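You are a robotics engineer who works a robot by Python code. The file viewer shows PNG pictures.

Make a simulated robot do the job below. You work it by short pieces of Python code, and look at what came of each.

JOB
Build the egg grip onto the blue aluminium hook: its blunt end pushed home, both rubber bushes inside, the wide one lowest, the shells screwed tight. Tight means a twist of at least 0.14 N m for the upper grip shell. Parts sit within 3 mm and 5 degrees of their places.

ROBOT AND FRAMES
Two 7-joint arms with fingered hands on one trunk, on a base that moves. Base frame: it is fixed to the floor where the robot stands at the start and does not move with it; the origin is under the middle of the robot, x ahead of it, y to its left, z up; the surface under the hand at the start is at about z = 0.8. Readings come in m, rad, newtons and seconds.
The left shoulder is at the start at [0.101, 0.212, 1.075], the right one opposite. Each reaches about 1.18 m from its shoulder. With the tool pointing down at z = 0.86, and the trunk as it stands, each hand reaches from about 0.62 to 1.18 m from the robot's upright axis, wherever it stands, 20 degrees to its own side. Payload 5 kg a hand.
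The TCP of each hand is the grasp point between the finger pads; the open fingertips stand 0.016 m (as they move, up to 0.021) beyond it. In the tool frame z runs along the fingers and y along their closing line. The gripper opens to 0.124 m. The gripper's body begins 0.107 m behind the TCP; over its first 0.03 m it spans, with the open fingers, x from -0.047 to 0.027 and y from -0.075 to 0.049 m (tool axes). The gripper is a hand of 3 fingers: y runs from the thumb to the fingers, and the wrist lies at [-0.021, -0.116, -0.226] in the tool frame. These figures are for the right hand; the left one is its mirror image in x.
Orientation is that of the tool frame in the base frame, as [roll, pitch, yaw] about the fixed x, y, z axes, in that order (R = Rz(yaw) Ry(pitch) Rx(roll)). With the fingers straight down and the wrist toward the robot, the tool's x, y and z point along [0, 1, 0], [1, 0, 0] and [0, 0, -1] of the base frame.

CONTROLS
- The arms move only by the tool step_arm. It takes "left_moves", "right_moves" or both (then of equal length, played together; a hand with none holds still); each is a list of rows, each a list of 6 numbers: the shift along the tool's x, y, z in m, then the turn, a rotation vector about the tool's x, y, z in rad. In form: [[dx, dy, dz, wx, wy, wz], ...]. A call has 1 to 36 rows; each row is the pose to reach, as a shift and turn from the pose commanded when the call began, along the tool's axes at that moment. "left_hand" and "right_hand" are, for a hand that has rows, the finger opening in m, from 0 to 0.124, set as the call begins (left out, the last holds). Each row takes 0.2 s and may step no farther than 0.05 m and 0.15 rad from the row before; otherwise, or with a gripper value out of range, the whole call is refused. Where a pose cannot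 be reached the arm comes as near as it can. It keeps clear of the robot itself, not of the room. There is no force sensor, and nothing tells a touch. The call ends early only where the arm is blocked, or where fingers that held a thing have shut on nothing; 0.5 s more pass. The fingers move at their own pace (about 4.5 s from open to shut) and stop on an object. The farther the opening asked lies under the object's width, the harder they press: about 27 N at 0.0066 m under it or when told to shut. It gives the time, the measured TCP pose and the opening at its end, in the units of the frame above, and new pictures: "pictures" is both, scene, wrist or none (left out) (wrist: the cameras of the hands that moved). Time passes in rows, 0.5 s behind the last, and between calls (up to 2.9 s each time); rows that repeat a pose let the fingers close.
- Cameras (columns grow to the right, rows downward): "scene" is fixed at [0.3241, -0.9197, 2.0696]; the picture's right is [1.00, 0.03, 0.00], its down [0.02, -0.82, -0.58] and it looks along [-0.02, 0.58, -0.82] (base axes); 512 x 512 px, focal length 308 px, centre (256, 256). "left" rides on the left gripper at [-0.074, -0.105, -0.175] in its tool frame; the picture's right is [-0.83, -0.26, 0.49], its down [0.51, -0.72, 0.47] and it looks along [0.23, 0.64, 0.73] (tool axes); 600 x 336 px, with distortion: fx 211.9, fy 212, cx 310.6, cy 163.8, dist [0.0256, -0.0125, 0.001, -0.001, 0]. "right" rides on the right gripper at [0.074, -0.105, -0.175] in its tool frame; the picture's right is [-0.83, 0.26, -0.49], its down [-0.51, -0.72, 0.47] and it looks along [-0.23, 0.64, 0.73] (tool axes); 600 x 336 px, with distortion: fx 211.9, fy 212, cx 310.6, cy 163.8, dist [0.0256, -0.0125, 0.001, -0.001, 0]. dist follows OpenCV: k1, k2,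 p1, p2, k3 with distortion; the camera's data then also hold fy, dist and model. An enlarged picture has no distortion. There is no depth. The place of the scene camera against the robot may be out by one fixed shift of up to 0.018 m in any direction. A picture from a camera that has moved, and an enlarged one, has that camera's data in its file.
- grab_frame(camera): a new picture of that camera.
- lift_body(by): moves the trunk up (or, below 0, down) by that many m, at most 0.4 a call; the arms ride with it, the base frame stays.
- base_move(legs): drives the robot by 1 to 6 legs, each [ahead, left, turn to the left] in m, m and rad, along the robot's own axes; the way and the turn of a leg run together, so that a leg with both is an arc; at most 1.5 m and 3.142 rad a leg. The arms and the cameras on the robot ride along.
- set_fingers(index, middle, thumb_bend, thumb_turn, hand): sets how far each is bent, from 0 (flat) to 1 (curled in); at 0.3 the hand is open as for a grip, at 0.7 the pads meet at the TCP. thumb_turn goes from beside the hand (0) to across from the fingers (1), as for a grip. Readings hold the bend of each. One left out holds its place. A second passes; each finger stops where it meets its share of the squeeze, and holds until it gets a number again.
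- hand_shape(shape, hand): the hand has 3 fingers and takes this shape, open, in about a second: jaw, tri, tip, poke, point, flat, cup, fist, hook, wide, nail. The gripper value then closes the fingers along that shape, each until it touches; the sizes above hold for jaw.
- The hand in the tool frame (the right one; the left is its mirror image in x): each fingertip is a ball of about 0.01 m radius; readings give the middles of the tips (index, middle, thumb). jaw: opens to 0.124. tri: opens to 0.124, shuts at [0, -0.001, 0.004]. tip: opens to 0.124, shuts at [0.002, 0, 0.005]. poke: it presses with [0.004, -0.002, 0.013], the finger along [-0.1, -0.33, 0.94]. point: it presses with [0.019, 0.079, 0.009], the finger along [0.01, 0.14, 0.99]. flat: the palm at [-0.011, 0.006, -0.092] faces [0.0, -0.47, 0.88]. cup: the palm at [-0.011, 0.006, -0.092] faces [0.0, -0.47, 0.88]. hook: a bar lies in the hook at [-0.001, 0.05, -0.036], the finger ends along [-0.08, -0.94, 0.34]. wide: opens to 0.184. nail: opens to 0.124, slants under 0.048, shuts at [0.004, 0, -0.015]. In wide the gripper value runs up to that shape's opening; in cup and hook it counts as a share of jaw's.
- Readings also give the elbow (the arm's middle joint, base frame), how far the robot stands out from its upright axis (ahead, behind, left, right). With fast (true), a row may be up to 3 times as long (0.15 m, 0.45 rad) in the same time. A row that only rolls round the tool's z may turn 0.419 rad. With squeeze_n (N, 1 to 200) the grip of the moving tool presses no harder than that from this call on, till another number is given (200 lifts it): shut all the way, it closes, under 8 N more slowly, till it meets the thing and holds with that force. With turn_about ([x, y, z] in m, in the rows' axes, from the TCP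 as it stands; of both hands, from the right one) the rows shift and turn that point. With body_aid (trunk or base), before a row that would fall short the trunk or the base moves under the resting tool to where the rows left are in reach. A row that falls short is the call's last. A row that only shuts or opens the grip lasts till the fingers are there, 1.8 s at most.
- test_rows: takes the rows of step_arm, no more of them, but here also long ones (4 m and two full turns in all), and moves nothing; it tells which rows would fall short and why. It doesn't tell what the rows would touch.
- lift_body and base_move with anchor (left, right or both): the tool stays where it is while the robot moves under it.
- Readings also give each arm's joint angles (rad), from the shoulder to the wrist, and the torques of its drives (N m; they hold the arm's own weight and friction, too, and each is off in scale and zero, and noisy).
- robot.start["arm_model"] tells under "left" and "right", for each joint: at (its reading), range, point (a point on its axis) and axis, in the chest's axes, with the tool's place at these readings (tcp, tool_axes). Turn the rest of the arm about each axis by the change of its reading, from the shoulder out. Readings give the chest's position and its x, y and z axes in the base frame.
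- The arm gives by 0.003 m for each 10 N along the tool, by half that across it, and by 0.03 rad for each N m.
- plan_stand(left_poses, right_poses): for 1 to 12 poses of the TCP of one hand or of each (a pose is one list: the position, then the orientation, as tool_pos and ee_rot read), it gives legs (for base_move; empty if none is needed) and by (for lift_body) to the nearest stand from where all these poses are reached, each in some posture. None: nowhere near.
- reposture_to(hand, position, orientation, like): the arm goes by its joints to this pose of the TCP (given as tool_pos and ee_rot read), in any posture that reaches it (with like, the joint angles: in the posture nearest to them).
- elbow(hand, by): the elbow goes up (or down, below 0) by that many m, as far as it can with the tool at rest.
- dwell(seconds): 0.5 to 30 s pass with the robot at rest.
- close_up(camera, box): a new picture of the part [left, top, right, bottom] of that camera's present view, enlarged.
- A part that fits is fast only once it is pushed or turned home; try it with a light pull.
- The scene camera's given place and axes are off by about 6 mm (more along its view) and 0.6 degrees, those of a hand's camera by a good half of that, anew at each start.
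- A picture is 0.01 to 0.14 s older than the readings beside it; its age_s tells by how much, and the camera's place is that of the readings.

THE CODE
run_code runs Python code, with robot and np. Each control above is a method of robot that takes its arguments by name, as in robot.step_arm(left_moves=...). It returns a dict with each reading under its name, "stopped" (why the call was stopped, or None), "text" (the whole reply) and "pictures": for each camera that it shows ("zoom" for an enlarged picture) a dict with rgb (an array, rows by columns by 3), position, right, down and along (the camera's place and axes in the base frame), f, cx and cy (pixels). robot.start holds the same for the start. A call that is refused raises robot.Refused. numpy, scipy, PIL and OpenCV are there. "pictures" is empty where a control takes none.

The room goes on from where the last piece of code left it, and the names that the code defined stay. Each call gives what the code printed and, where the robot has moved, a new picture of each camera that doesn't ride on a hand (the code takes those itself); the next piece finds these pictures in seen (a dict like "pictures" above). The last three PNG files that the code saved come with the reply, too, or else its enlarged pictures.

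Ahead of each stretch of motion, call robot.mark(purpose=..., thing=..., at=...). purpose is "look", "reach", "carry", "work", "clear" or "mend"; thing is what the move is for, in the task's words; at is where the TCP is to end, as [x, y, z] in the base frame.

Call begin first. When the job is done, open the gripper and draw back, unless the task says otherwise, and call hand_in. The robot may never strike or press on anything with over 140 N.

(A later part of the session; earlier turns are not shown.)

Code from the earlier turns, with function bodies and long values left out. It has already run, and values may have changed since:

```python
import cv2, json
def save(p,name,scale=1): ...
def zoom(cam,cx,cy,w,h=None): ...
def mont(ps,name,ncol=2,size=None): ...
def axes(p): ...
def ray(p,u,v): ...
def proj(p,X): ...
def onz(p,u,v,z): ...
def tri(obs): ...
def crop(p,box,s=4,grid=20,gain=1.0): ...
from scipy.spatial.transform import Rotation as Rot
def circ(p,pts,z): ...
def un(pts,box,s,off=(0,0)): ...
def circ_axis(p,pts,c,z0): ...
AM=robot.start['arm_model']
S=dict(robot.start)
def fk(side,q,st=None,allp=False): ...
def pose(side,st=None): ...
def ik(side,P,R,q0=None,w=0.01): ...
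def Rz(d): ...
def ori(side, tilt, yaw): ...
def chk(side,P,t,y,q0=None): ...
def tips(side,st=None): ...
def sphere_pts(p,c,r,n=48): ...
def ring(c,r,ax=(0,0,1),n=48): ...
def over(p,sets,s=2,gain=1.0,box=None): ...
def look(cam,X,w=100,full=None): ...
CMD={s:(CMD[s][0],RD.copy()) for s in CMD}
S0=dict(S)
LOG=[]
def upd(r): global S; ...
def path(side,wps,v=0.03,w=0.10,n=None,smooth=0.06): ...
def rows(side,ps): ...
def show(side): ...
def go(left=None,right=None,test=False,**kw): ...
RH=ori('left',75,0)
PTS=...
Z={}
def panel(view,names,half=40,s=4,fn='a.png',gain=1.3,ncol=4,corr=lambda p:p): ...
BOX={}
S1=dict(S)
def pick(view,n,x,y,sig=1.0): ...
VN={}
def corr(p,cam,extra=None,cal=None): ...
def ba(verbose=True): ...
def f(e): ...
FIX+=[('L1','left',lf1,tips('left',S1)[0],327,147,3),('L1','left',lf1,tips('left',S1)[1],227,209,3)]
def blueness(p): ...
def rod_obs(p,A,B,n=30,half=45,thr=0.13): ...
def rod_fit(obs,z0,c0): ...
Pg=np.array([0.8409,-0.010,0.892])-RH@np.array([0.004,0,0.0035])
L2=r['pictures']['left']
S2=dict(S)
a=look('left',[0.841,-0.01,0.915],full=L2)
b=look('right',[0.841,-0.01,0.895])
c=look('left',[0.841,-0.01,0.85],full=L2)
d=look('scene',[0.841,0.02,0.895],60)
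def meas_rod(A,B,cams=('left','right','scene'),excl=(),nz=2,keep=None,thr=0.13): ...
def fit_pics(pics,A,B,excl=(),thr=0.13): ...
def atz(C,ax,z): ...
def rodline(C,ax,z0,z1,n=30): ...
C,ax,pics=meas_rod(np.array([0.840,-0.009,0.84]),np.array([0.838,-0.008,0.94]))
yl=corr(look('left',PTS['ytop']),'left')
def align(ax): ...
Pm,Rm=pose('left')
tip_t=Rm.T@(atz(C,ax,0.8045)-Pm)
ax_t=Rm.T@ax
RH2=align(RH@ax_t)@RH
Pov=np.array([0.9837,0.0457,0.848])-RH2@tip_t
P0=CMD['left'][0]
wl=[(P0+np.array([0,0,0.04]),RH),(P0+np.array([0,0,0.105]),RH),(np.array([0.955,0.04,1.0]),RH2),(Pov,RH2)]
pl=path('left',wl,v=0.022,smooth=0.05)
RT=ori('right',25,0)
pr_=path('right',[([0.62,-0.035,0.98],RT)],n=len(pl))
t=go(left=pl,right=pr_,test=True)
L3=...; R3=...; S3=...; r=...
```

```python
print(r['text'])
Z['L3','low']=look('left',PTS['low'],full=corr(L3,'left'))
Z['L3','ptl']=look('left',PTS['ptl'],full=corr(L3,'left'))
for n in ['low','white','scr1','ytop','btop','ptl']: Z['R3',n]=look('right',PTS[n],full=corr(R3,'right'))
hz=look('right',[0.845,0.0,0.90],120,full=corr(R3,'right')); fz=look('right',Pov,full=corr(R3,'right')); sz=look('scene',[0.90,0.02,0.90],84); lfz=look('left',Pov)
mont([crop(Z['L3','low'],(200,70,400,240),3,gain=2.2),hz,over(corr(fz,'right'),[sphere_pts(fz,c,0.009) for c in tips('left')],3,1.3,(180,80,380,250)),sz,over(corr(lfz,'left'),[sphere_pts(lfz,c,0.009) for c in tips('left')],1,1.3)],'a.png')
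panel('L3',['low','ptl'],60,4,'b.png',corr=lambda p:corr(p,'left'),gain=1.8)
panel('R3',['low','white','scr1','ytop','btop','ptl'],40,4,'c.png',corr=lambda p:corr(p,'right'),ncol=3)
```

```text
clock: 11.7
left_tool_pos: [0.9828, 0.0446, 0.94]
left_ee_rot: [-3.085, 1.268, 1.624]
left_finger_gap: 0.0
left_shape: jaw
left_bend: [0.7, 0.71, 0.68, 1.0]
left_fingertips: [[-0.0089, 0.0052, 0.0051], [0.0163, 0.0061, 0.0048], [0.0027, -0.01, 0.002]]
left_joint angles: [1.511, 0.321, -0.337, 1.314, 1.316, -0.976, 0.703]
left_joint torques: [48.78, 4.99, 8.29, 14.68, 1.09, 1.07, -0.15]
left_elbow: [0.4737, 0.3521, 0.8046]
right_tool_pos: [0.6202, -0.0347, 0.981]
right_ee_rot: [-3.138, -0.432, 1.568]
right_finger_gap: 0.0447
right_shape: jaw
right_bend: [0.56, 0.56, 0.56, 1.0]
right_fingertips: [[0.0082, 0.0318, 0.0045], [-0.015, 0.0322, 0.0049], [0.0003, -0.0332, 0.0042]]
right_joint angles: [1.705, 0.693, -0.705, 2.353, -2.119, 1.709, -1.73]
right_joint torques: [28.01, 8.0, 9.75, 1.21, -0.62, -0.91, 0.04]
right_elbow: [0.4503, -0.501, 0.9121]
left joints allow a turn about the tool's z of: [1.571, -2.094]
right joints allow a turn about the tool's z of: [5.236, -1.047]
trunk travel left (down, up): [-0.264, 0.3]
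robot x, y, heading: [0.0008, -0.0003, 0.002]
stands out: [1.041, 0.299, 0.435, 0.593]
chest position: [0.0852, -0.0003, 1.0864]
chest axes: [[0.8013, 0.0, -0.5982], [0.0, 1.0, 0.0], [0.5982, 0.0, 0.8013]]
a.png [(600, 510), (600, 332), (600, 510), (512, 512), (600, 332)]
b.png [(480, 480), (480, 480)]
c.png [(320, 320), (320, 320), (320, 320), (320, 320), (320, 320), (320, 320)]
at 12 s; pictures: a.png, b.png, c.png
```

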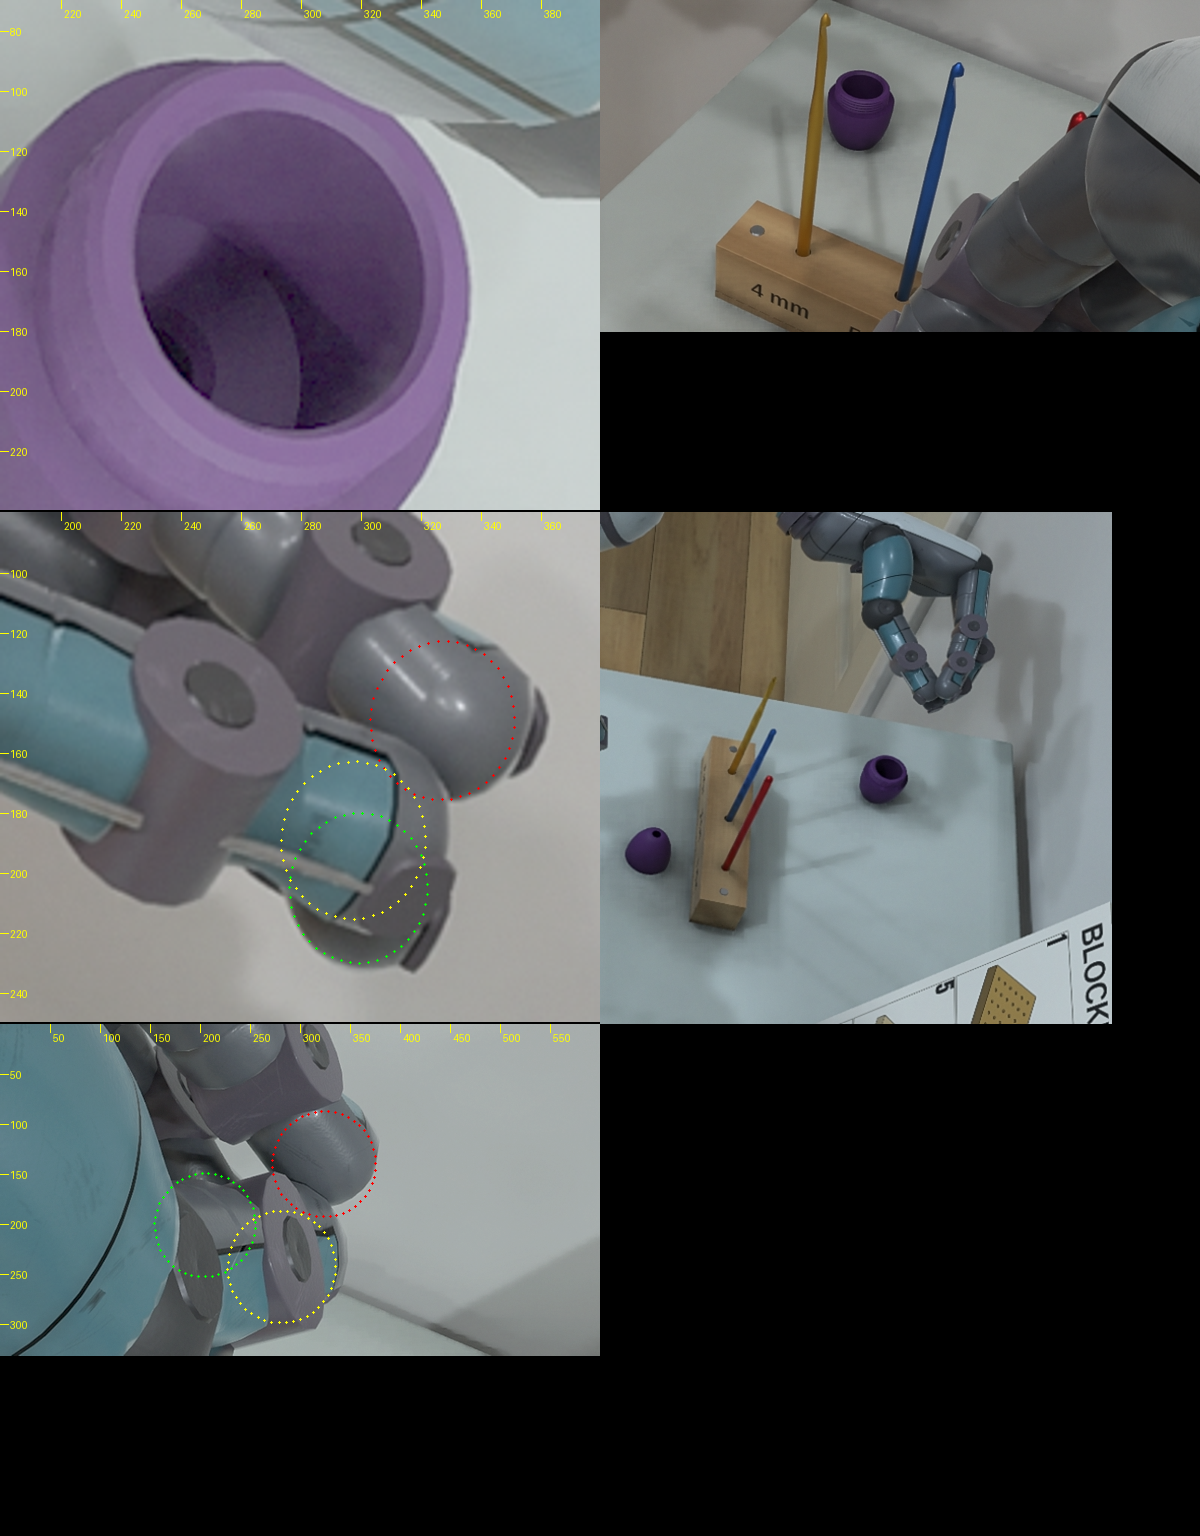

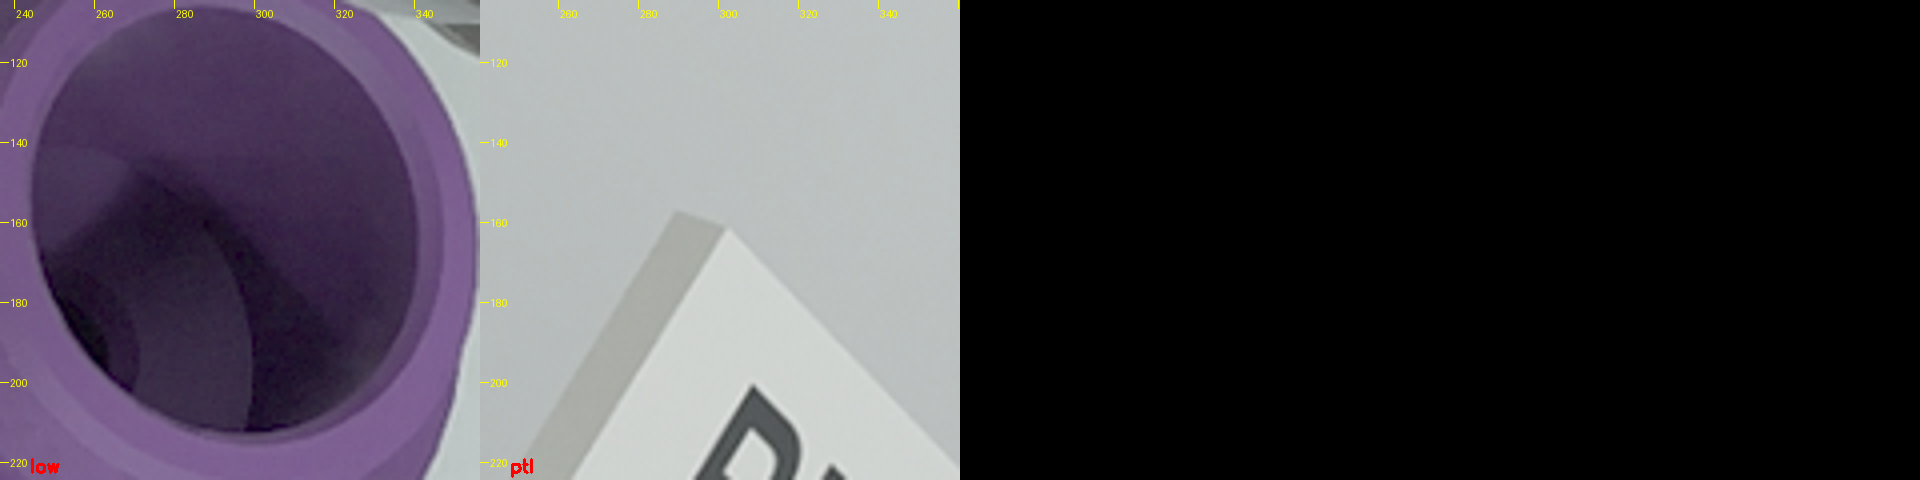

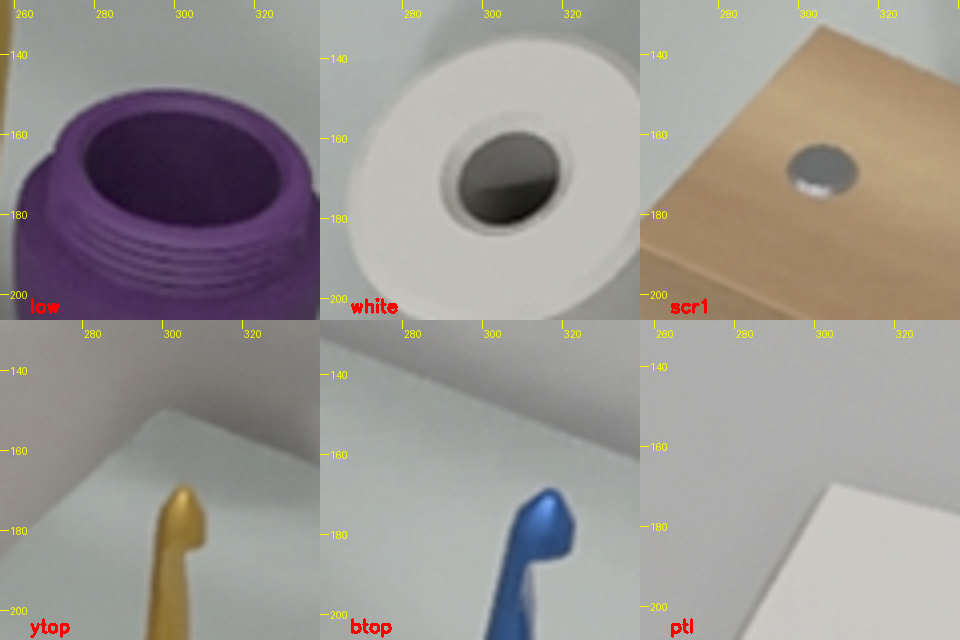

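```python
pick('L3','low',225,219,1.5); pick('L3','ptl',727,228)
for a in [('low',182,169),('white',509,178),('scr1',823,170),('ytop',184,489,1.5),('ptl',832,484)]: pick('R3',*a)
ba()
def jac(side,st):
    P,R,pts,axs=fk(side,st[side+'_joint angles'],st,True)
    return np.array([np.r_[np.cross(a,P-p),a] for p,a in zip(pts,axs)])
SIG=np.array([.6,.6,.5,.4,.1,.1,.1])
def wrench(side,a,b,ms=0.15):
    J=jac(side,b); d=np.array(b[side+'_joint torques'])-np.array(a[side+'_joint torques'])
    A=np.r_[-J/SIG[:,None],np.c_[np.zeros((3,3)),np.eye(3)/ms]]; y=np.r_[d/SIG,0,0,0]
    x=np.linalg.lstsq(A,y,rcond=None)[0]; return np.round(x,2),np.round(np.sqrt(np.diag(np.linalg.inv(A.T@A))),2)
print('force on hand',wrench('left',LOG[1],LOG[2]))
for s in LOG: print(s['clock'],np.round((np.array(s['left_tool_pos'])-fk('left',s['left_joint angles'],s)[0])*1000,1),np.round((np.array(s['right_tool_pos'])-fk('right',s['right_joint angles'],s)[0])*1000,1))
p=corr(Z['L3','low'],'left',VN['L3']); b=(200,70)
c=circ(p,un([(135,255),(170,150),(260,110),(360,155),(425,290),(390,385),(300,430),(200,380)],b,3),PTS['low'][2]); print('cavity',c)
print('floor',circ_axis(p,un([(145,217),(205,230),(265,280),(296,345),(297,420)],b,3),c[0],0.817))
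fl=circ_axis(p,un([(145,217),(205,230),(265,280),(296,345),(297,420)],b,3),c[0],0.817)[0]
print('chamfer r',[np.linalg.norm(onz(p,u,v,fl)[:2]-c[0]) for u,v in un([(160,305),(200,335),(216,380)],b,3)])
T2=tips('left',S2)
mont([over(pics[3][1],[sphere_pts(pics[3][1],c,0.01) for c in T2]+[rodline(C,ax,0.87,0.92)],4,1.5,(230,150,420,330)),over(pics[4][1],[sphere_pts(pics[4][1],c,0.01) for c in T2]+[rodline(C,ax,0.87,0.92)],8,1.5,(210,205,300,295)),over(yl,[[PTS['ytop']]],4,1.3,(200,130,300,220)),over(pics[1][1],[sphere_pts(pics[1][1],c,0.01) for c in T2],3,1.5,(100,80,340,320))],'a.png')
```

```text
cost 15.556686771119963
left [ 5.4 -1.1  0.7  5.5 -1.1  3.9] +- [0.6 0.5 0.9 1.7 1.9 1.4]
right [-1.9  2.8  4.2 -3.2  0.8 -4.8] +- [0.6 0.8 1.  2.3 1.6 1.2]
scene [ 15.5   1.4  -7.5 -14.5   7.1   3.5] +- [3.4 3.8 2.4 2.5 2.2 2.2]
L0 [ 0.   -0.09 -0.11  0.16 -0.02 -0.45]
L1 [-0.14 -0.08  0.01  0.29 -0.1   0.21]
L3 [ 0.07  0.35  0.11 -0.68 -0.09  0.24]
R0 [ 0.18  0.02  0.01 -0.12  0.89 -0.03]
R3 [-0.36 -0.14  0.02  0.32 -1.26 -0.07]
S [ 0.01  0.   -0.   -0.08  0.04  0.02]
blk [ 0.7268 -0.4472  0.8108] +- [1.  0.9 1.1]
btop [ 0.8411 -0.0102  0.9539] +- [0.7 0.5 0.6]
dome [ 0.781  -0.0261  0.8319] +- [0.7 0.5 0.7]
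low [0.9849 0.0457 0.8321] +- [0.8 0.6 0.9]
pbl [ 0.837  -0.2087  0.8047] +- [0.8 0.7 0.8]
ptl [ 0.983  -0.2413  1.0657] +- [0.8 0.6 0.6]
rtop [ 0.8306 -0.0586  0.9539] +- [0.7 0.5 0.6]
scr1 [0.8576 0.0622 0.8335] +- [0.8 0.6 0.7]
scr2 [ 0.8258 -0.0826  0.8335] +- [0.7 0.6 0.7]
white [0.6248 0.0837 0.8201] +- [0.7 0.5 1.2]
ytop [0.8522 0.0388 0.954 ] +- [0.7 0.5 0.6]
big [('L0', 'tip', array([ 4.2, -4.6])), ('L0', 'tip', array([ 1.1, -1.4])), ('R0', 'tip', array([3.2, 2.7])), ('L1', 'tip', array([-1.2,  1.4]))]
force on hand (array([ 0.89,  0.93,  2.46,  0.14, -0.08,  0.11]), array([0.9 , 0.91, 0.49, 0.11, 0.1 , 0.14]))
3.9 [0.5 1.4 1.1] [-0.1  0.5 -0.4]
5.5 [0.8 0.6 0. ] [-0.1  0.4 -0.5]
7.6 [-0.6  0.8  0.3] [-0.4  0.1 -0.6]
11.7 [0.7 0.1 0. ] [0.1 0.5 1. ]
cavity (array([0.9853, 0.0457]), np.float64(21.92), 0.28)
floor (np.float64(0.8146), np.float64(22.32), 0.11)
chamfer r [np.float64(0.004643013584786976), np.float64(0.004289854085750652), np.float64(0.0045836245568597975)]
a.png [(760, 720), (720, 720), (400, 360), (720, 720)]
at 12 s; pictures: a.png
```

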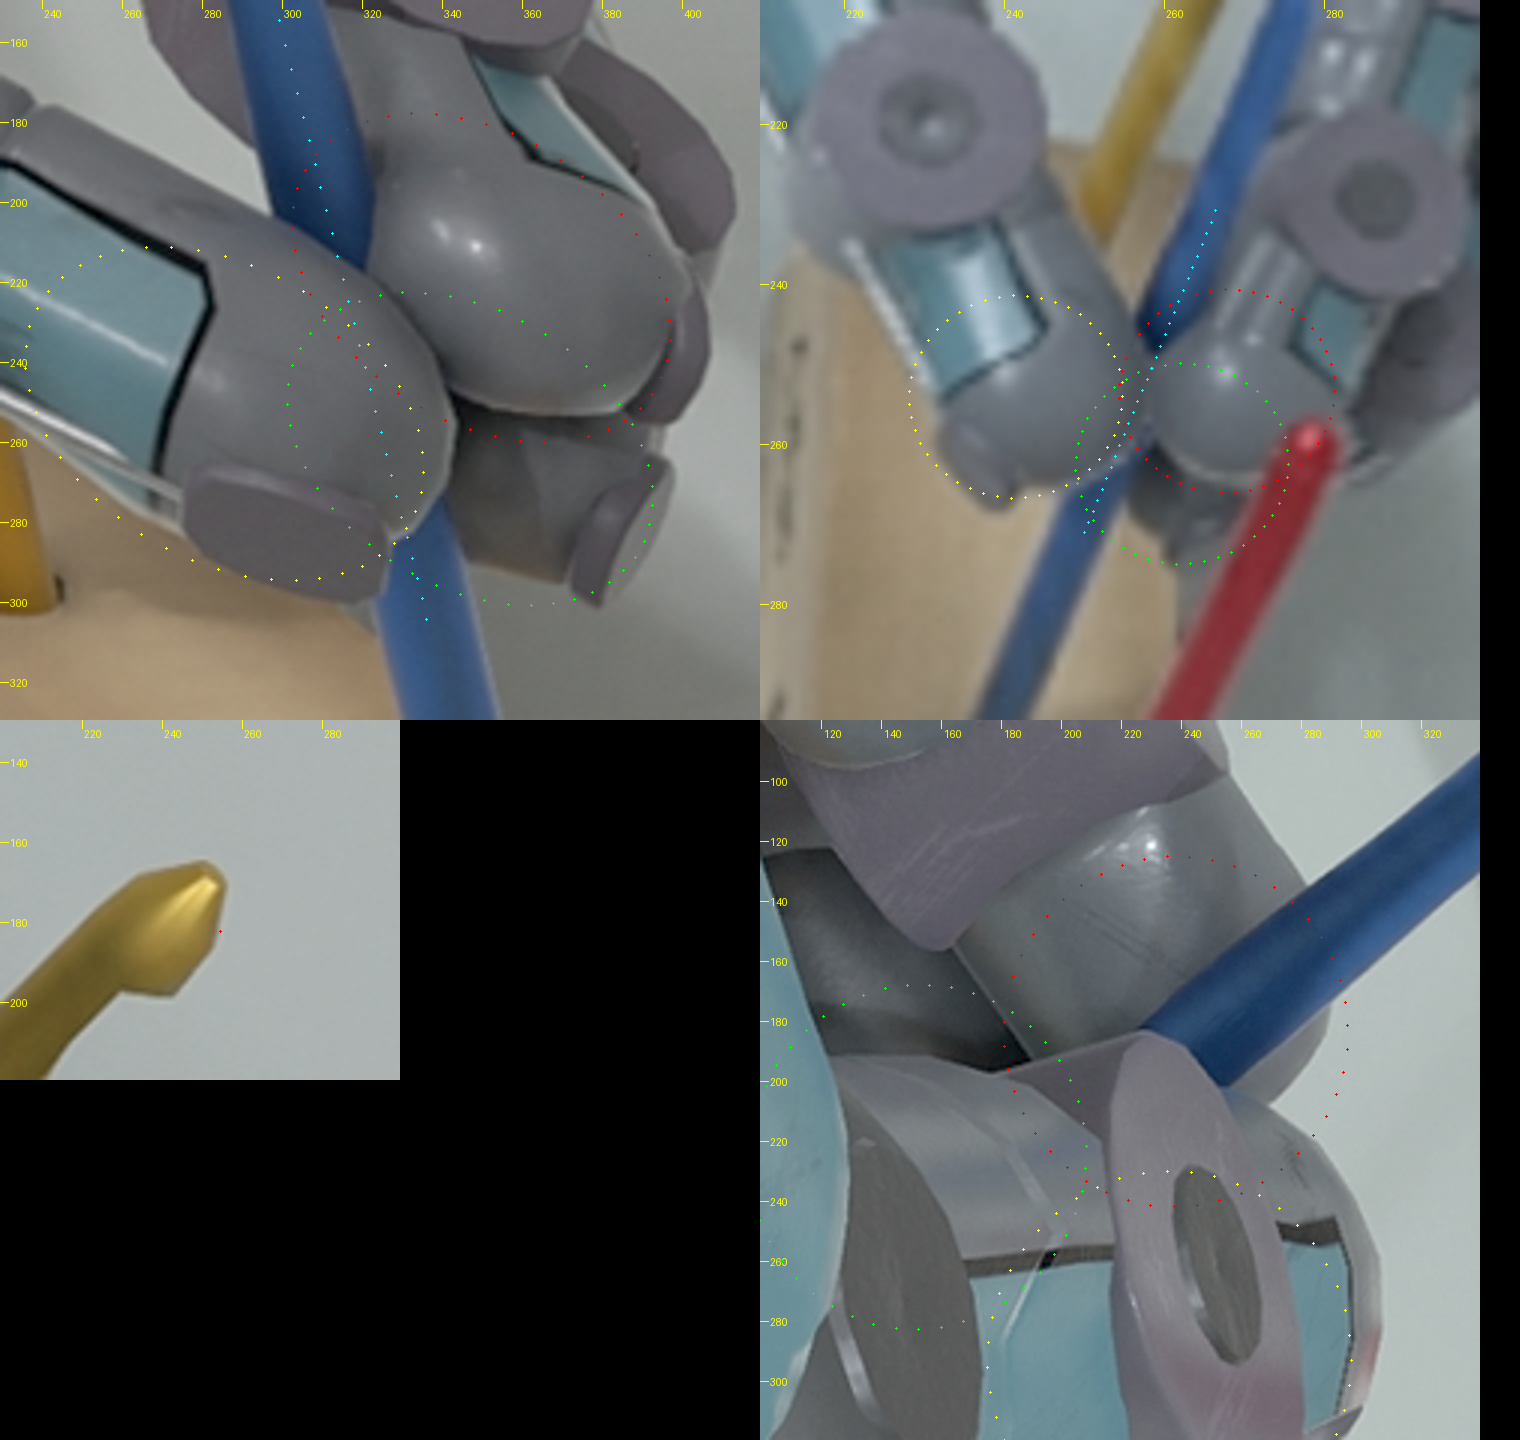

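```python
sb=look('scene',[0.841,-0.01,0.92],84)
C,ax,pics=meas_rod(np.array([0.8416,-0.0102,0.84]),np.array([0.8416,-0.012,0.94]),cams=('right','scene'))
print(atz(C,ax,0.82),atz(C,ax,0.834),atz(C,ax,0.897),atz(C,ax,0.954))
u0,v0,s,ox,oy=BOX['R3','btop']; top=onz(corr(Z['R3','btop'],'right',VN['R3']),(550-ox)/s+u0-.5,(492-oy)/s+v0-.5,0.9539); print('top',top)
Z['S2','btop']=sb; panel('S2',['btop'],20,8,'a.png',corr=lambda p:corr(p,'scene'))
TAB=np.array([[0.594,0.218],[1.112,0.104],[0.80,-1.31],[0.282,-1.196]])
from matplotlib.path import Path as MP
def d_poly(p,poly,ztop):
    ds=[]
    for i in range(len(poly)):
        a,b=poly[i],poly[(i+1)%len(poly)]; t=np.clip((p[:2]-a)@(b-a)/((b-a)@(b-a)),0,1); ds.append(np.linalg.norm(p[:2]-a-t*(b-a)))
    h=0 if cv2.pointPolygonTest(poly.astype(np.float32),(float(p[0]),float(p[1])),False)>0 else min(ds)
    return np.hypot(h,max(0,p[2]-ztop))
```

```text
right 45; right 46; scene 37; 
rod [ 0.8416 -0.0131  0.89  ] [-0.0003 -0.0205  0.9998] sd 0.04
[ 0.8416 -0.0117  0.82  ] [ 0.8416 -0.012   0.834 ] [ 0.8416 -0.0133  0.897 ] [ 0.8416 -0.0144  0.954 ]
top [ 0.8426 -0.0133  0.9539]
a.png [(320, 320)]
Traceback (most recent call last):
  File "code17", line 8, in <module>
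    from matplotlib.path import Path as MP
ModuleNotFoundError: No module named 'matplotlib'
at 12 s; pictures: a.png
```

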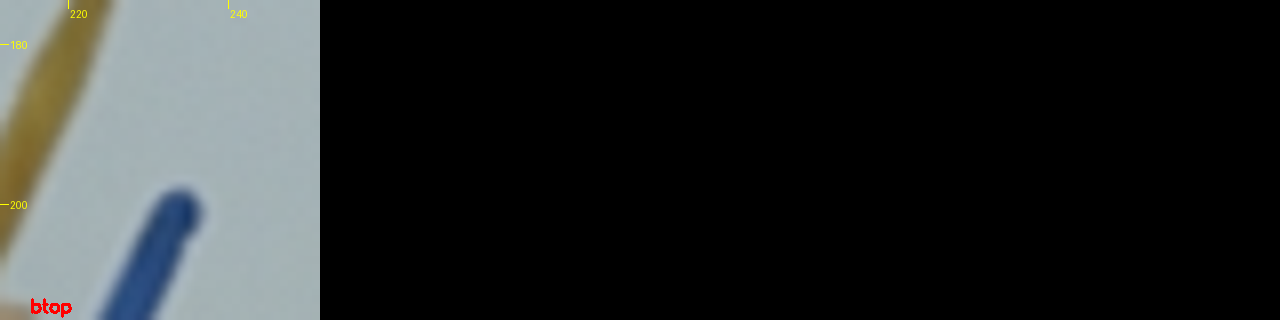

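```python
def d_poly(p,poly,ztop):
    ds=[]
    for i in range(len(poly)):
        a,b=poly[i],poly[(i+1)%len(poly)]; t=np.clip((p[:2]-a)@(b-a)/((b-a)@(b-a)),0,1); ds.append(np.linalg.norm(p[:2]-a-t*(b-a)))
    h=0 if cv2.pointPolygonTest(poly.astype(np.float32),(float(p[0]),float(p[1])),False)>0 else min(ds)
    return np.hypot(h,max(0,p[2]-ztop))
def forearm_clear(side,q,poly,ztop):
    _,_,pts,_=fk(side,q,allp=True); w,e=pts[5],pts[3]; u=(e-w)/np.linalg.norm(e-w)
    return min(d_poly(w+u*s,poly,ztop)-r for s,r in[(0,.06),(.05,.05),(.09,.06),(.13,.07),(.17,.07),(.21,.065),(.26,.05),(.33,.05),(.44,.06)])
RH=ori('left',87,-12)
Pg=np.array([0.8420,-0.0122,0.895])-RH@np.array([0.004,-0.001,0.004]); print(Pg)
dirs=np.array([0.213,0.977,0])
pl=path('left',[(np.array([0.93,0.085,0.925]),RH),(Pg+0.09*dirs+[0,0,0.005],RH),(Pg,RH)],v=0.025,smooth=0.05)
q=None; cl=[]
for p,R in pl:
    q=ik('left',p,R,q)[0]; y=R.T@(np.r_[PTS['ytop'][:2],p[2]]-p); cl.append(np.r_[p,forearm_clear('left',q,TAB,0.8),y[1:]])
print(np.array(cl)); go(left=pl,test=True)
```

```text
[ 0.8438 -0.0087  0.8992]
[[ 0.9802  0.0472  0.9395  0.0773 -0.1279  0.0098]
 [ 0.9727  0.0529  0.9373  0.0796 -0.1199  0.0187]
 [ 0.9602  0.0623  0.9337  0.0803 -0.1055  0.0327]
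 [ 0.9462  0.0727  0.9297  0.079  -0.0881  0.0469]
 [ 0.9313  0.0814  0.9253  0.0768 -0.069   0.0574]
 [ 0.9127  0.0833  0.9196  0.0737 -0.05    0.056 ]
 [ 0.8923  0.0817  0.9133  0.0691 -0.0303  0.0502]
 [ 0.8729  0.0786  0.9073  0.0644 -0.012   0.0431]
 [ 0.861   0.0663  0.9038  0.0548 -0.003   0.0287]
 [ 0.8557  0.0461  0.9023  0.039  -0.002   0.0079]
 [ 0.8511  0.0251  0.9011  0.0229 -0.0018 -0.0136]
 [ 0.847   0.0063  0.9001  0.0089 -0.0017 -0.0328]
 [ 0.8446 -0.0049  0.8994  0.0009 -0.0017 -0.0443]
 [ 0.8438 -0.0087  0.8992 -0.0013 -0.0017 -0.0482]]
every row is in reach
left fingertips at the last pose, as now bent (base frame): [[0.848, -0.015, 0.908], [0.847, -0.014, 0.883], [0.833, -0.008, 0.897]]
at 12 s; pictures: scene
```

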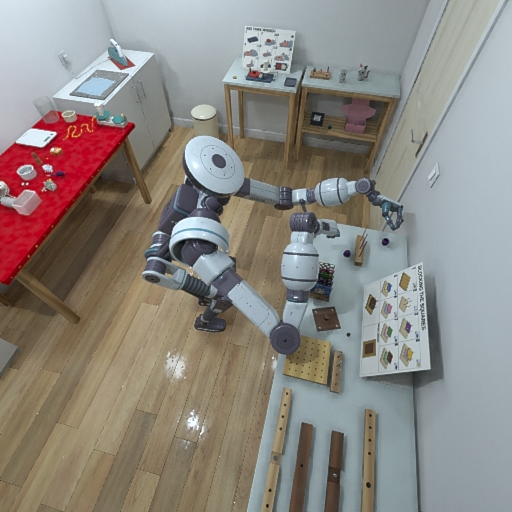

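```python
robot.mark(purpose='mend',thing='blue aluminium hook',at=Pg.tolist())
r=robot.elbow(hand='left',by=0.12); upd(r); print(r['stopped']); show('left')
q=None; cl=[]
for p,R in pl:
    q,_,_,pts=ik('left',p,R,q); cl.append(forearm_clear('left',q,TAB,0.8))
print(np.array(cl),pts[3])
if min(cl)>0.03:
    r=go(left=pl,left_hand=0.026,pictures='wrist'); L4=r['pictures']['left']; S4=dict(S)
    print('clear',forearm_clear('left',S['left_joint angles'],TAB,0.8))
    save(L4,'a.png',2)
```

```text
None
left pos [0.9828 0.0447 0.9402] err mm [ 0.1 -0.7  0. ] rot err [-0.0002  0.0021  0.0009] gap 0.0 
  tips [[-0.0089, 0.0052, 0.0051], [0.0147, 0.0036, 0.0043], [0.0018, -0.0089, 0.002]] bend [0.7, 0.71, 0.69, 1.0] 
  q [1.789, 0.632, -1.03, 1.312, 1.862, -0.546, 0.691] tau [49.42, 5.66, 16.88, 7.72, 0.69, 0.89, -0.15] elbow [0.4788, 0.4686, 0.9265] chest [0.0847, -0.0004, 1.0874]
[0.1463 0.1395 0.1294 0.1191 0.1085 0.1004 0.0918 0.0831 0.0697 0.0522 0.0346 0.0192 0.0099 0.0065] [0.3872 0.3613 0.721 ]
at 13 s; pictures: scene
```

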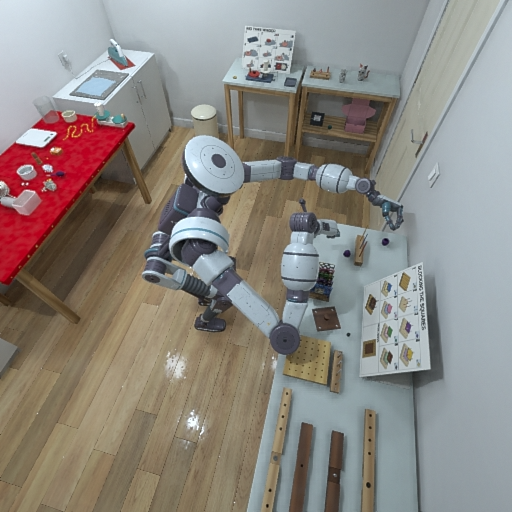

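```python
def ik_step(side,P,R,q):
    q=np.array(q,float); rg=np.array(AM[side]['range'])
    for _ in range(12):
        p,r_,pts,axs=fk(side,q,allp=True); J=np.array([np.r_[np.cross(a,p-x),a] for x,a in zip(pts,axs)]).T
        e=np.r_[P-p,Rot.from_matrix(R@r_.T).as_rotvec()]
        q=np.clip(q+J.T@np.linalg.solve(J@J.T+1e-4*np.eye(6),e),rg[:,0],rg[:,1])
    return q,np.linalg.norm(e),pts
def sim(side,ps,q=None):
    q=S[side+'_joint angles'] if q is None else q; out=[]
    for p,R in ps: q,e,pts=ik_step(side,p,R,q); out.append((q,e,pts))
    return out
o=sim('right',pr_,S0['right_joint angles']); print(o[-1][0],o[-1][2][3],S3['right_joint angles'],S3['right_elbow'])
keep=CMD['left']; CMD['left']=pose('left',S2); pp=path('left',wl,v=0.022,smooth=0.05)
o=sim('left',pp,S2['left_joint angles']); print(o[-1][0],o[-1][2][3],S3['left_joint angles'],S3['left_elbow'])
CMD['left']=pose('left',S0); pp=path('left',[([0.83,0.16,0.93],ori('left',65,0)),([0.850,0.085,0.90],ori('left',75,0))],w=0.12); CMD['left']=keep
o=sim('left',pp,S0['left_joint angles']); print(o[-1][0],o[-1][2][3],S1['left_joint angles'],S1['left_elbow'])
o=sim('left',pl); cl=[forearm_clear('left',k[0],TAB,0.8) for k in o]; print(np.array(cl),o[-1][0],o[-1][2][3])
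```

```text
[ 1.6571  0.657  -0.6521  2.3551 -2.1447  1.7445 -1.7593] [ 0.4494 -0.487   0.8935] [1.705, 0.693, -0.705, 2.353, -2.119, 1.709, -1.73] [0.4503, -0.501, 0.9121]
[ 1.5125  0.3265 -0.3452  1.3103  1.3246 -0.9688  0.6991] [0.4725 0.3532 0.8075] [1.511, 0.321, -0.337, 1.314, 1.316, -0.976, 0.703] [0.4737, 0.3521, 0.8046]
[ 1.1764  0.3498 -0.1263  1.7195  1.2609 -1.0628  0.7694] [0.3618 0.371  0.706 ] [1.204, 0.485, -0.267, 1.721, 1.353, -0.92, 0.81] [0.3606, 0.425, 0.7307]
[0.1492 0.1457 0.1406 0.1363 0.1318 0.129  0.1247 0.1185 0.1045 0.087  0.0702 0.0565 0.0491 0.0468] [ 1.4717  0.6451 -0.8399  1.5693  2.1366 -0.5352  0.4301] [0.4112 0.4776 0.8248]
at 13 s; pictures: none, as the robot has not moved
```

```python
r=go(left=pl,left_hand=0.024,pictures='wrist'); L4=r['pictures']['left']; S4=dict(S)
print('clear',forearm_clear('left',S['left_joint angles'],TAB,0.8))
save(L4,'a.png',2)
C,ax,pics=meas_rod(np.array([0.842,-0.011,0.84]),np.array([0.8425,-0.013,0.94]))
P,R=pose('left'); print('rod in tool',R.T@(atz(C,ax,0.895)-P),R.T@ax, 'read-fk',(P-fk('left',S['left_joint angles'])[0])*1000)
mont([over(p,[rodline(C,ax,0.834,0.9544),[PTS['ytop'],PTS['rtop'],PTS['scr2'],PTS['scr1'],PTS['low']]]+[sphere_pts(p,c,0.0095) for c in tips('left')],1) for c,p in pics],'b.png')
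```

```text
left pos [ 0.843  -0.0086  0.8994] err mm [-0.8  0.1  0.2] rot err [-0.0022 -0.0025  0.0002] gap 0.0243 
  tips [[-0.0079, 0.022, 0.0053], [0.0167, 0.0223, 0.0046], [-0.0007, -0.0228, 0.0032]] bend [0.62, 0.62, 0.62, 1.0] 
  q [1.471, 0.648, -0.843, 1.574, 2.14, -0.529, 0.428] tau [42.49, 8.73, 16.21, 9.96, 1.07, 0.33, -0.26] elbow [0.4113, 0.4765, 0.8207] chest [0.0848, 0.0006, 1.0861]
t 16.7 rows 14
clear 0.044961637977819865
left 13; left 33; right 27; right 29; scene 41; 
rod [ 0.8437 -0.0129  0.89  ] [-0.0014 -0.0197  0.9998] sd 0.55
rod in tool [0.0042 0.0016 0.0044] [-0.9995  0.0056 -0.0312] read-fk [ 0.5613 -0.7005  2.1757]
b.png [(600, 332), (600, 332), (600, 332), (600, 332), (512, 512)]
at 17 s; pictures: scene, a.png, b.png
```

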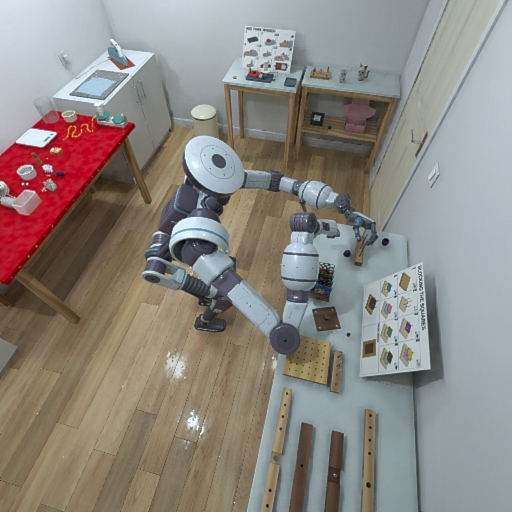

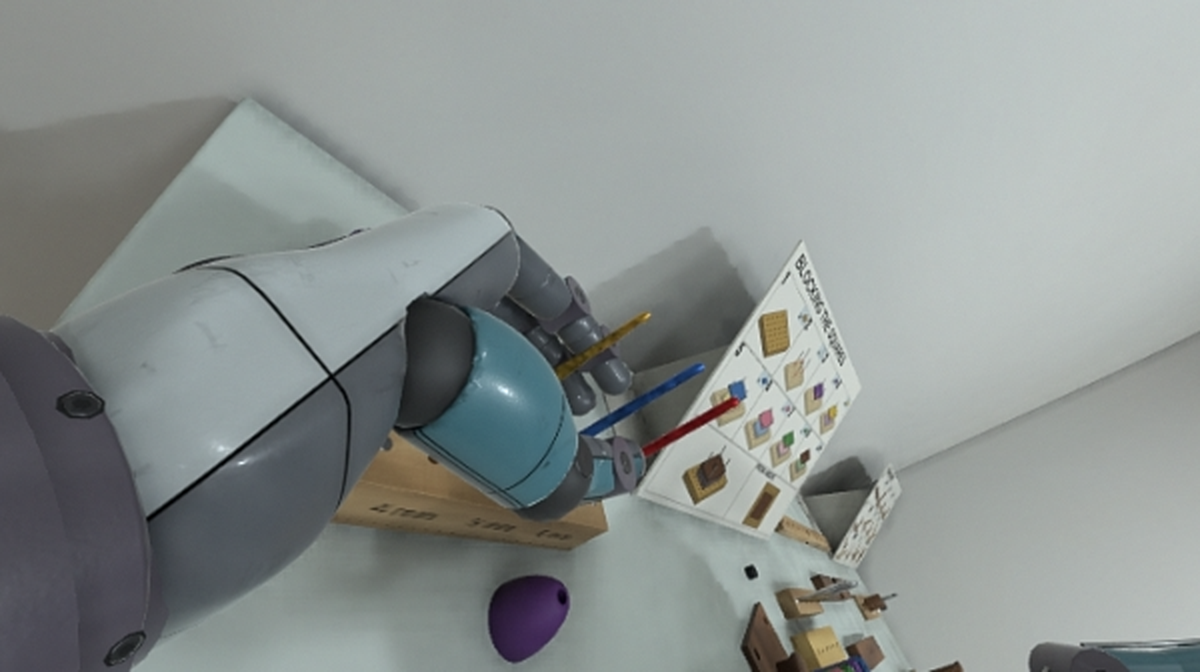

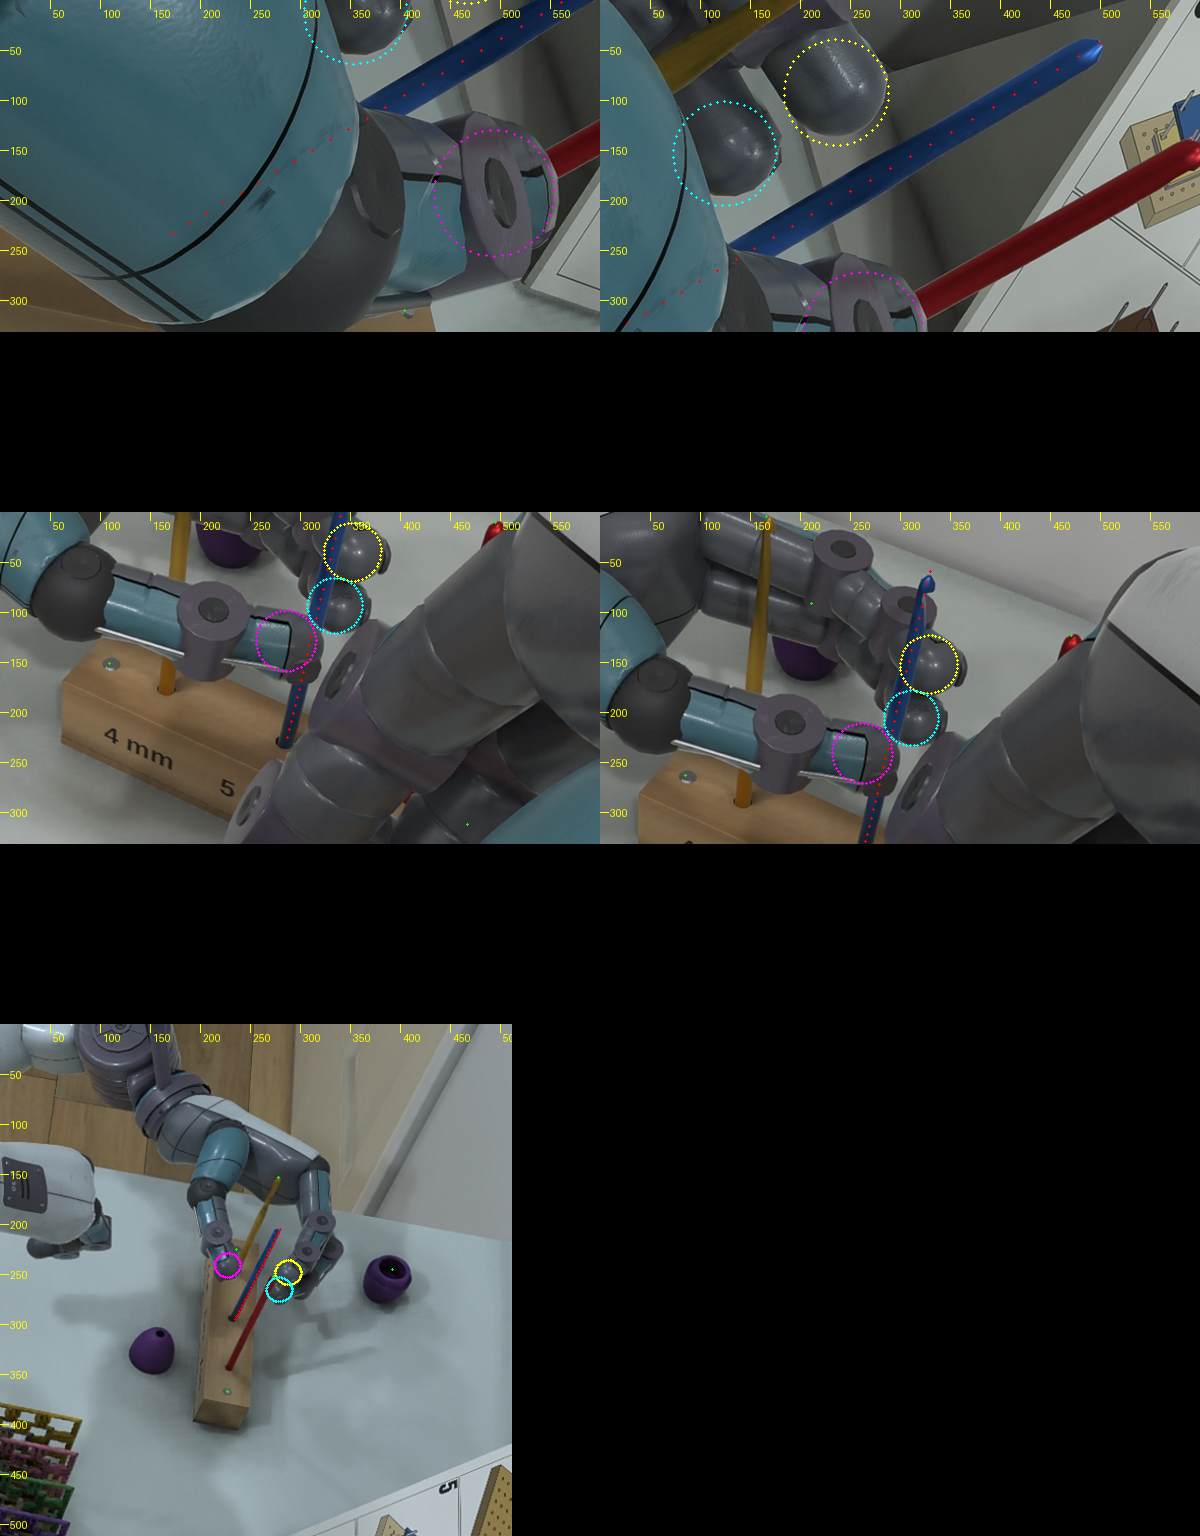

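```python
for n in ['ytop','rtop','dome','blk','ptl']: Z['L4',n]=look('left',PTS[n],full=corr(L4,'left'))
panel('L4',['ytop','rtop','dome','blk','ptl'],40,4,'c.png',corr=lambda p:corr(p,'left'),ncol=3)
pics4=pics
robot.mark(purpose='mend',thing='blue aluminium hook',at=Pg.tolist())
r=go(left=[(Pg,RH)],left_hand=0.0,squeeze_n=6); S5=dict(S)
C,ax,pics=meas_rod(np.array([0.842,-0.011,0.84]),np.array([0.8425,-0.013,0.94])); pics5=pics
P,R=pose('left'); print('rod in tool',R.T@(atz(C,ax,0.895)-P),R.T@ax, 'read-fk',(P-fk('left',S['left_joint angles'])[0])*1000)
print(wrench('left',S4,S5))
mont([over(p,[rodline(C,ax,0.834,0.9544),[PTS['ytop'],PTS['rtop'],PTS['scr2'],PTS['scr1'],PTS['low']]]+[sphere_pts(p,c,0.0095) for c in tips('left')],1) for c,p in pics[1:]],'b.png')
```

```text
c.png [(320, 320), (320, 320), (320, 320), (320, 320), (320, 320)]
left pos [ 0.8431 -0.0086  0.8995] err mm [-0.7  0.1  0.3] rot err [-0.0018 -0.0007  0.0002] gap 0.0002 
  tips [[-0.0094, 0.0063, 0.0059], [0.0163, 0.0082, 0.0047], [0.0011, -0.0152, 0.0045]] bend [0.7, 0.7, 0.68, 1.0] 
  q [1.471, 0.648, -0.843, 1.574, 2.14, -0.529, 0.428] tau [42.08, 9.05, 15.84, 9.98, 0.95, 0.46, -0.25] elbow [0.4113, 0.4765, 0.8207] chest [0.0848, 0.0005, 1.0861]
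t 18.4 rows 1
left 2; left 21; right 28; right 29; scene 28; 
rod [ 0.8414 -0.0128  0.89  ] [-0.0097 -0.0165  0.9998] sd 0.44
rod in tool [ 0.0043 -0.0008  0.0048] [-0.9995 -0.0049 -0.0326] read-fk [ 0.6613 -0.5703  2.2766]
(array([-0.48,  0.3 ,  0.45,  0.  ,  0.01, -0.06]), array([0.8 , 0.87, 0.49, 0.12, 0.09, 0.14]))
b.png [(600, 332), (600, 332), (600, 332), (512, 512)]
at 18 s; pictures: scene, c.png, b.png
```

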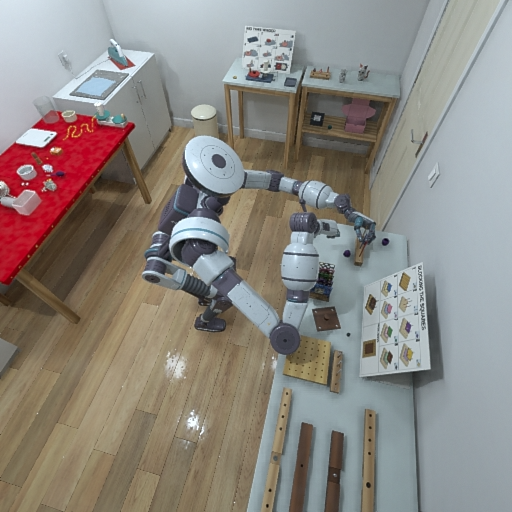

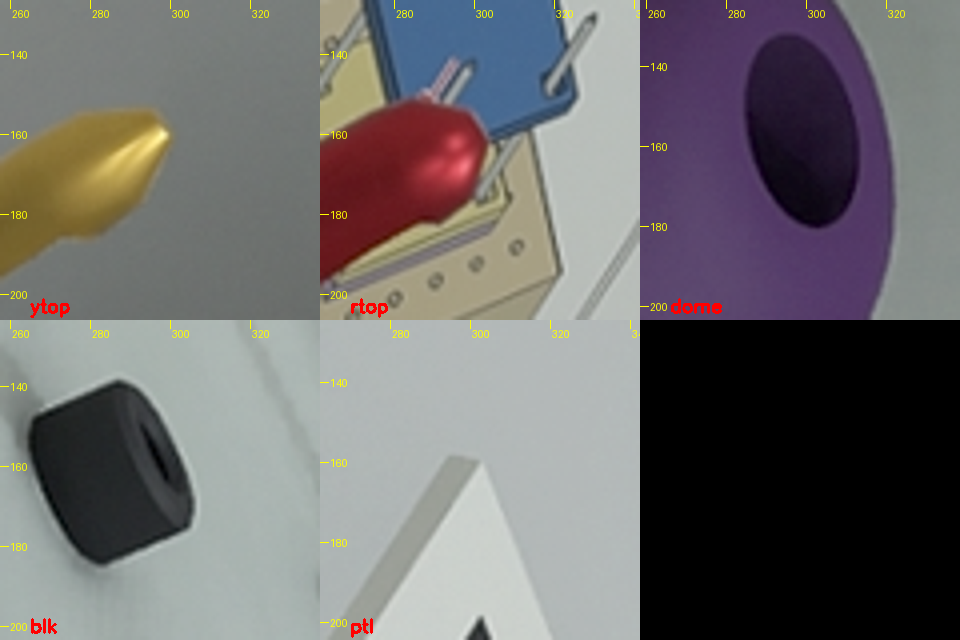

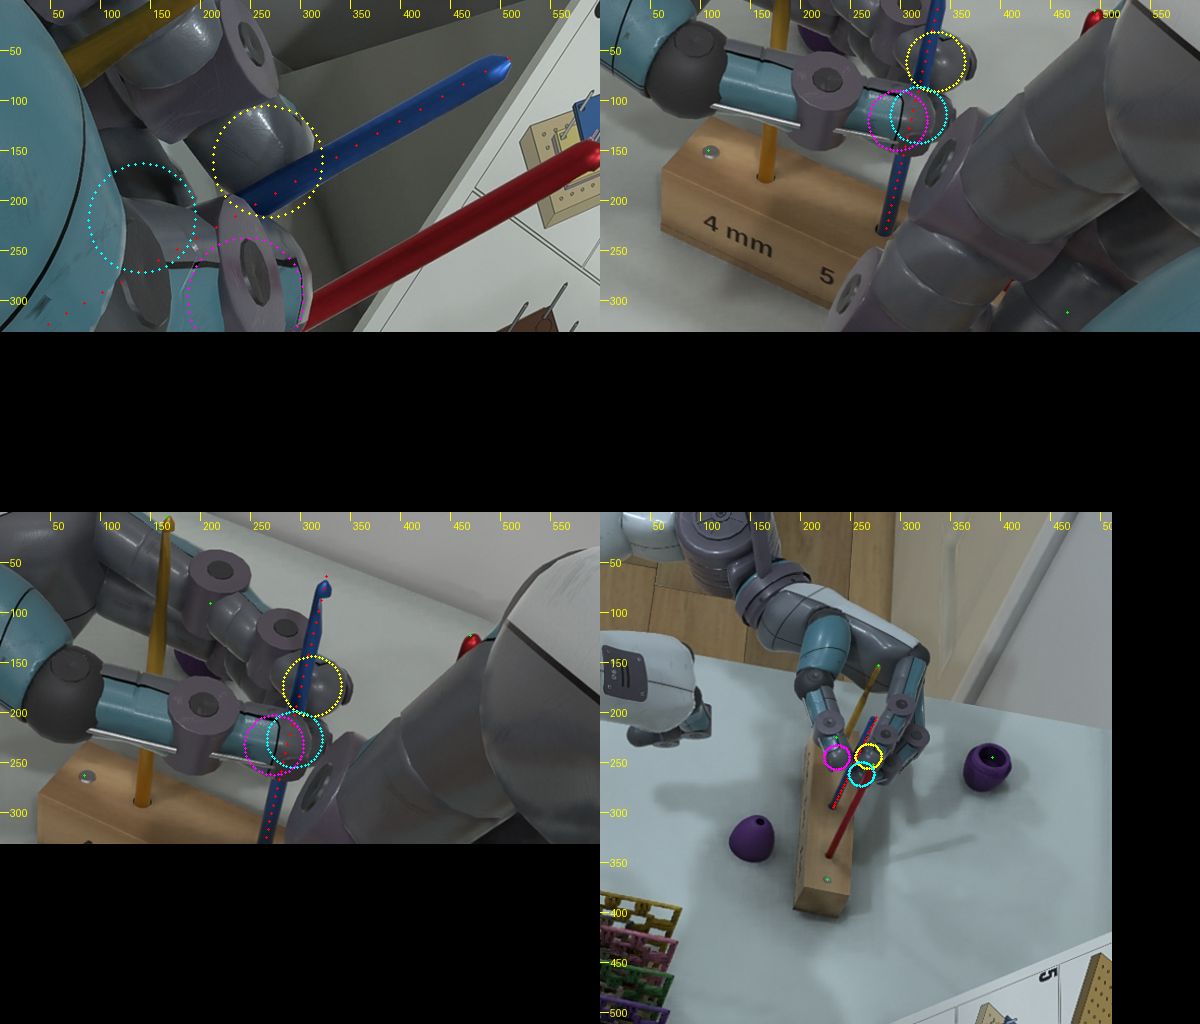

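```python
for a in [('ytop',163,126,1.5),('rtop',476,133,2),('dome',802,131),('blk',157,451),('ptl',481,462)]: pick('L4',*a)
FIX[:]=[f for f in FIX if f[0]!='L1']
robot.mark(purpose='carry',thing='blue aluminium hook',at=(Pg+[0,0,0.018]).tolist())
r=go(left=path('left',[(Pg+[0,0.001,0.018],RH)],n=4)); S6=dict(S)
C,ax,pics=meas_rod(np.array([0.842,-0.011,0.845]),np.array([0.8425,-0.013,0.955])); pics6=pics
P,R=pose('left'); print('rod in tool',R.T@(atz(C,ax,P[2]-0.004)-P),R.T@ax, 'read-fk',(P-fk('left',S['left_joint angles'])[0])*1000)
print(wrench('left',S4,S6))
mont([over(p,[rodline(C,ax,0.834,0.972)]+[sphere_pts(p,c,0.0095) for c in tips('left')],1) for c,p in pics[1:4]]+[crop(pics[4][1],(205,190,305,290),5)],'b.png')
```

```text
left pos [ 0.8428 -0.0075  0.9177] err mm [-1.   0.2  0.5] rot err [-0.0018 -0.0007  0.0002] gap 0.0002 
  tips [[-0.0094, 0.0063, 0.0059], [0.0163, 0.0082, 0.0047], [0.0011, -0.0152, 0.0045]] bend [0.7, 0.7, 0.68, 1.0] 
  q [1.497, 0.661, -0.85, 1.59, 2.128, -0.525, 0.468] tau [42.06, 8.89, 15.94, 9.78, 0.9, 0.45, -0.2] elbow [0.4133, 0.4821, 0.8309] chest [0.0848, 0.0005, 1.0861]
t 19.4 rows 4
left 0; left 17; right 26; right 34; scene 32; 
rod [ 0.84   -0.0112  0.9   ] [-0.0266 -0.0031  0.9996] sd 0.12
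rod in tool [ 0.0038 -0.0024  0.0045] [-0.9988 -0.0243 -0.0422] read-fk [ 0.416  -1.2148  1.5921]
(array([-0.81,  0.44,  0.57, -0.01, -0.02, -0.04]), array([0.81, 0.87, 0.49, 0.12, 0.09, 0.14]))
b.png [(600, 332), (600, 332), (600, 332), (500, 500)]
at 19 s; pictures: scene, b.png
```

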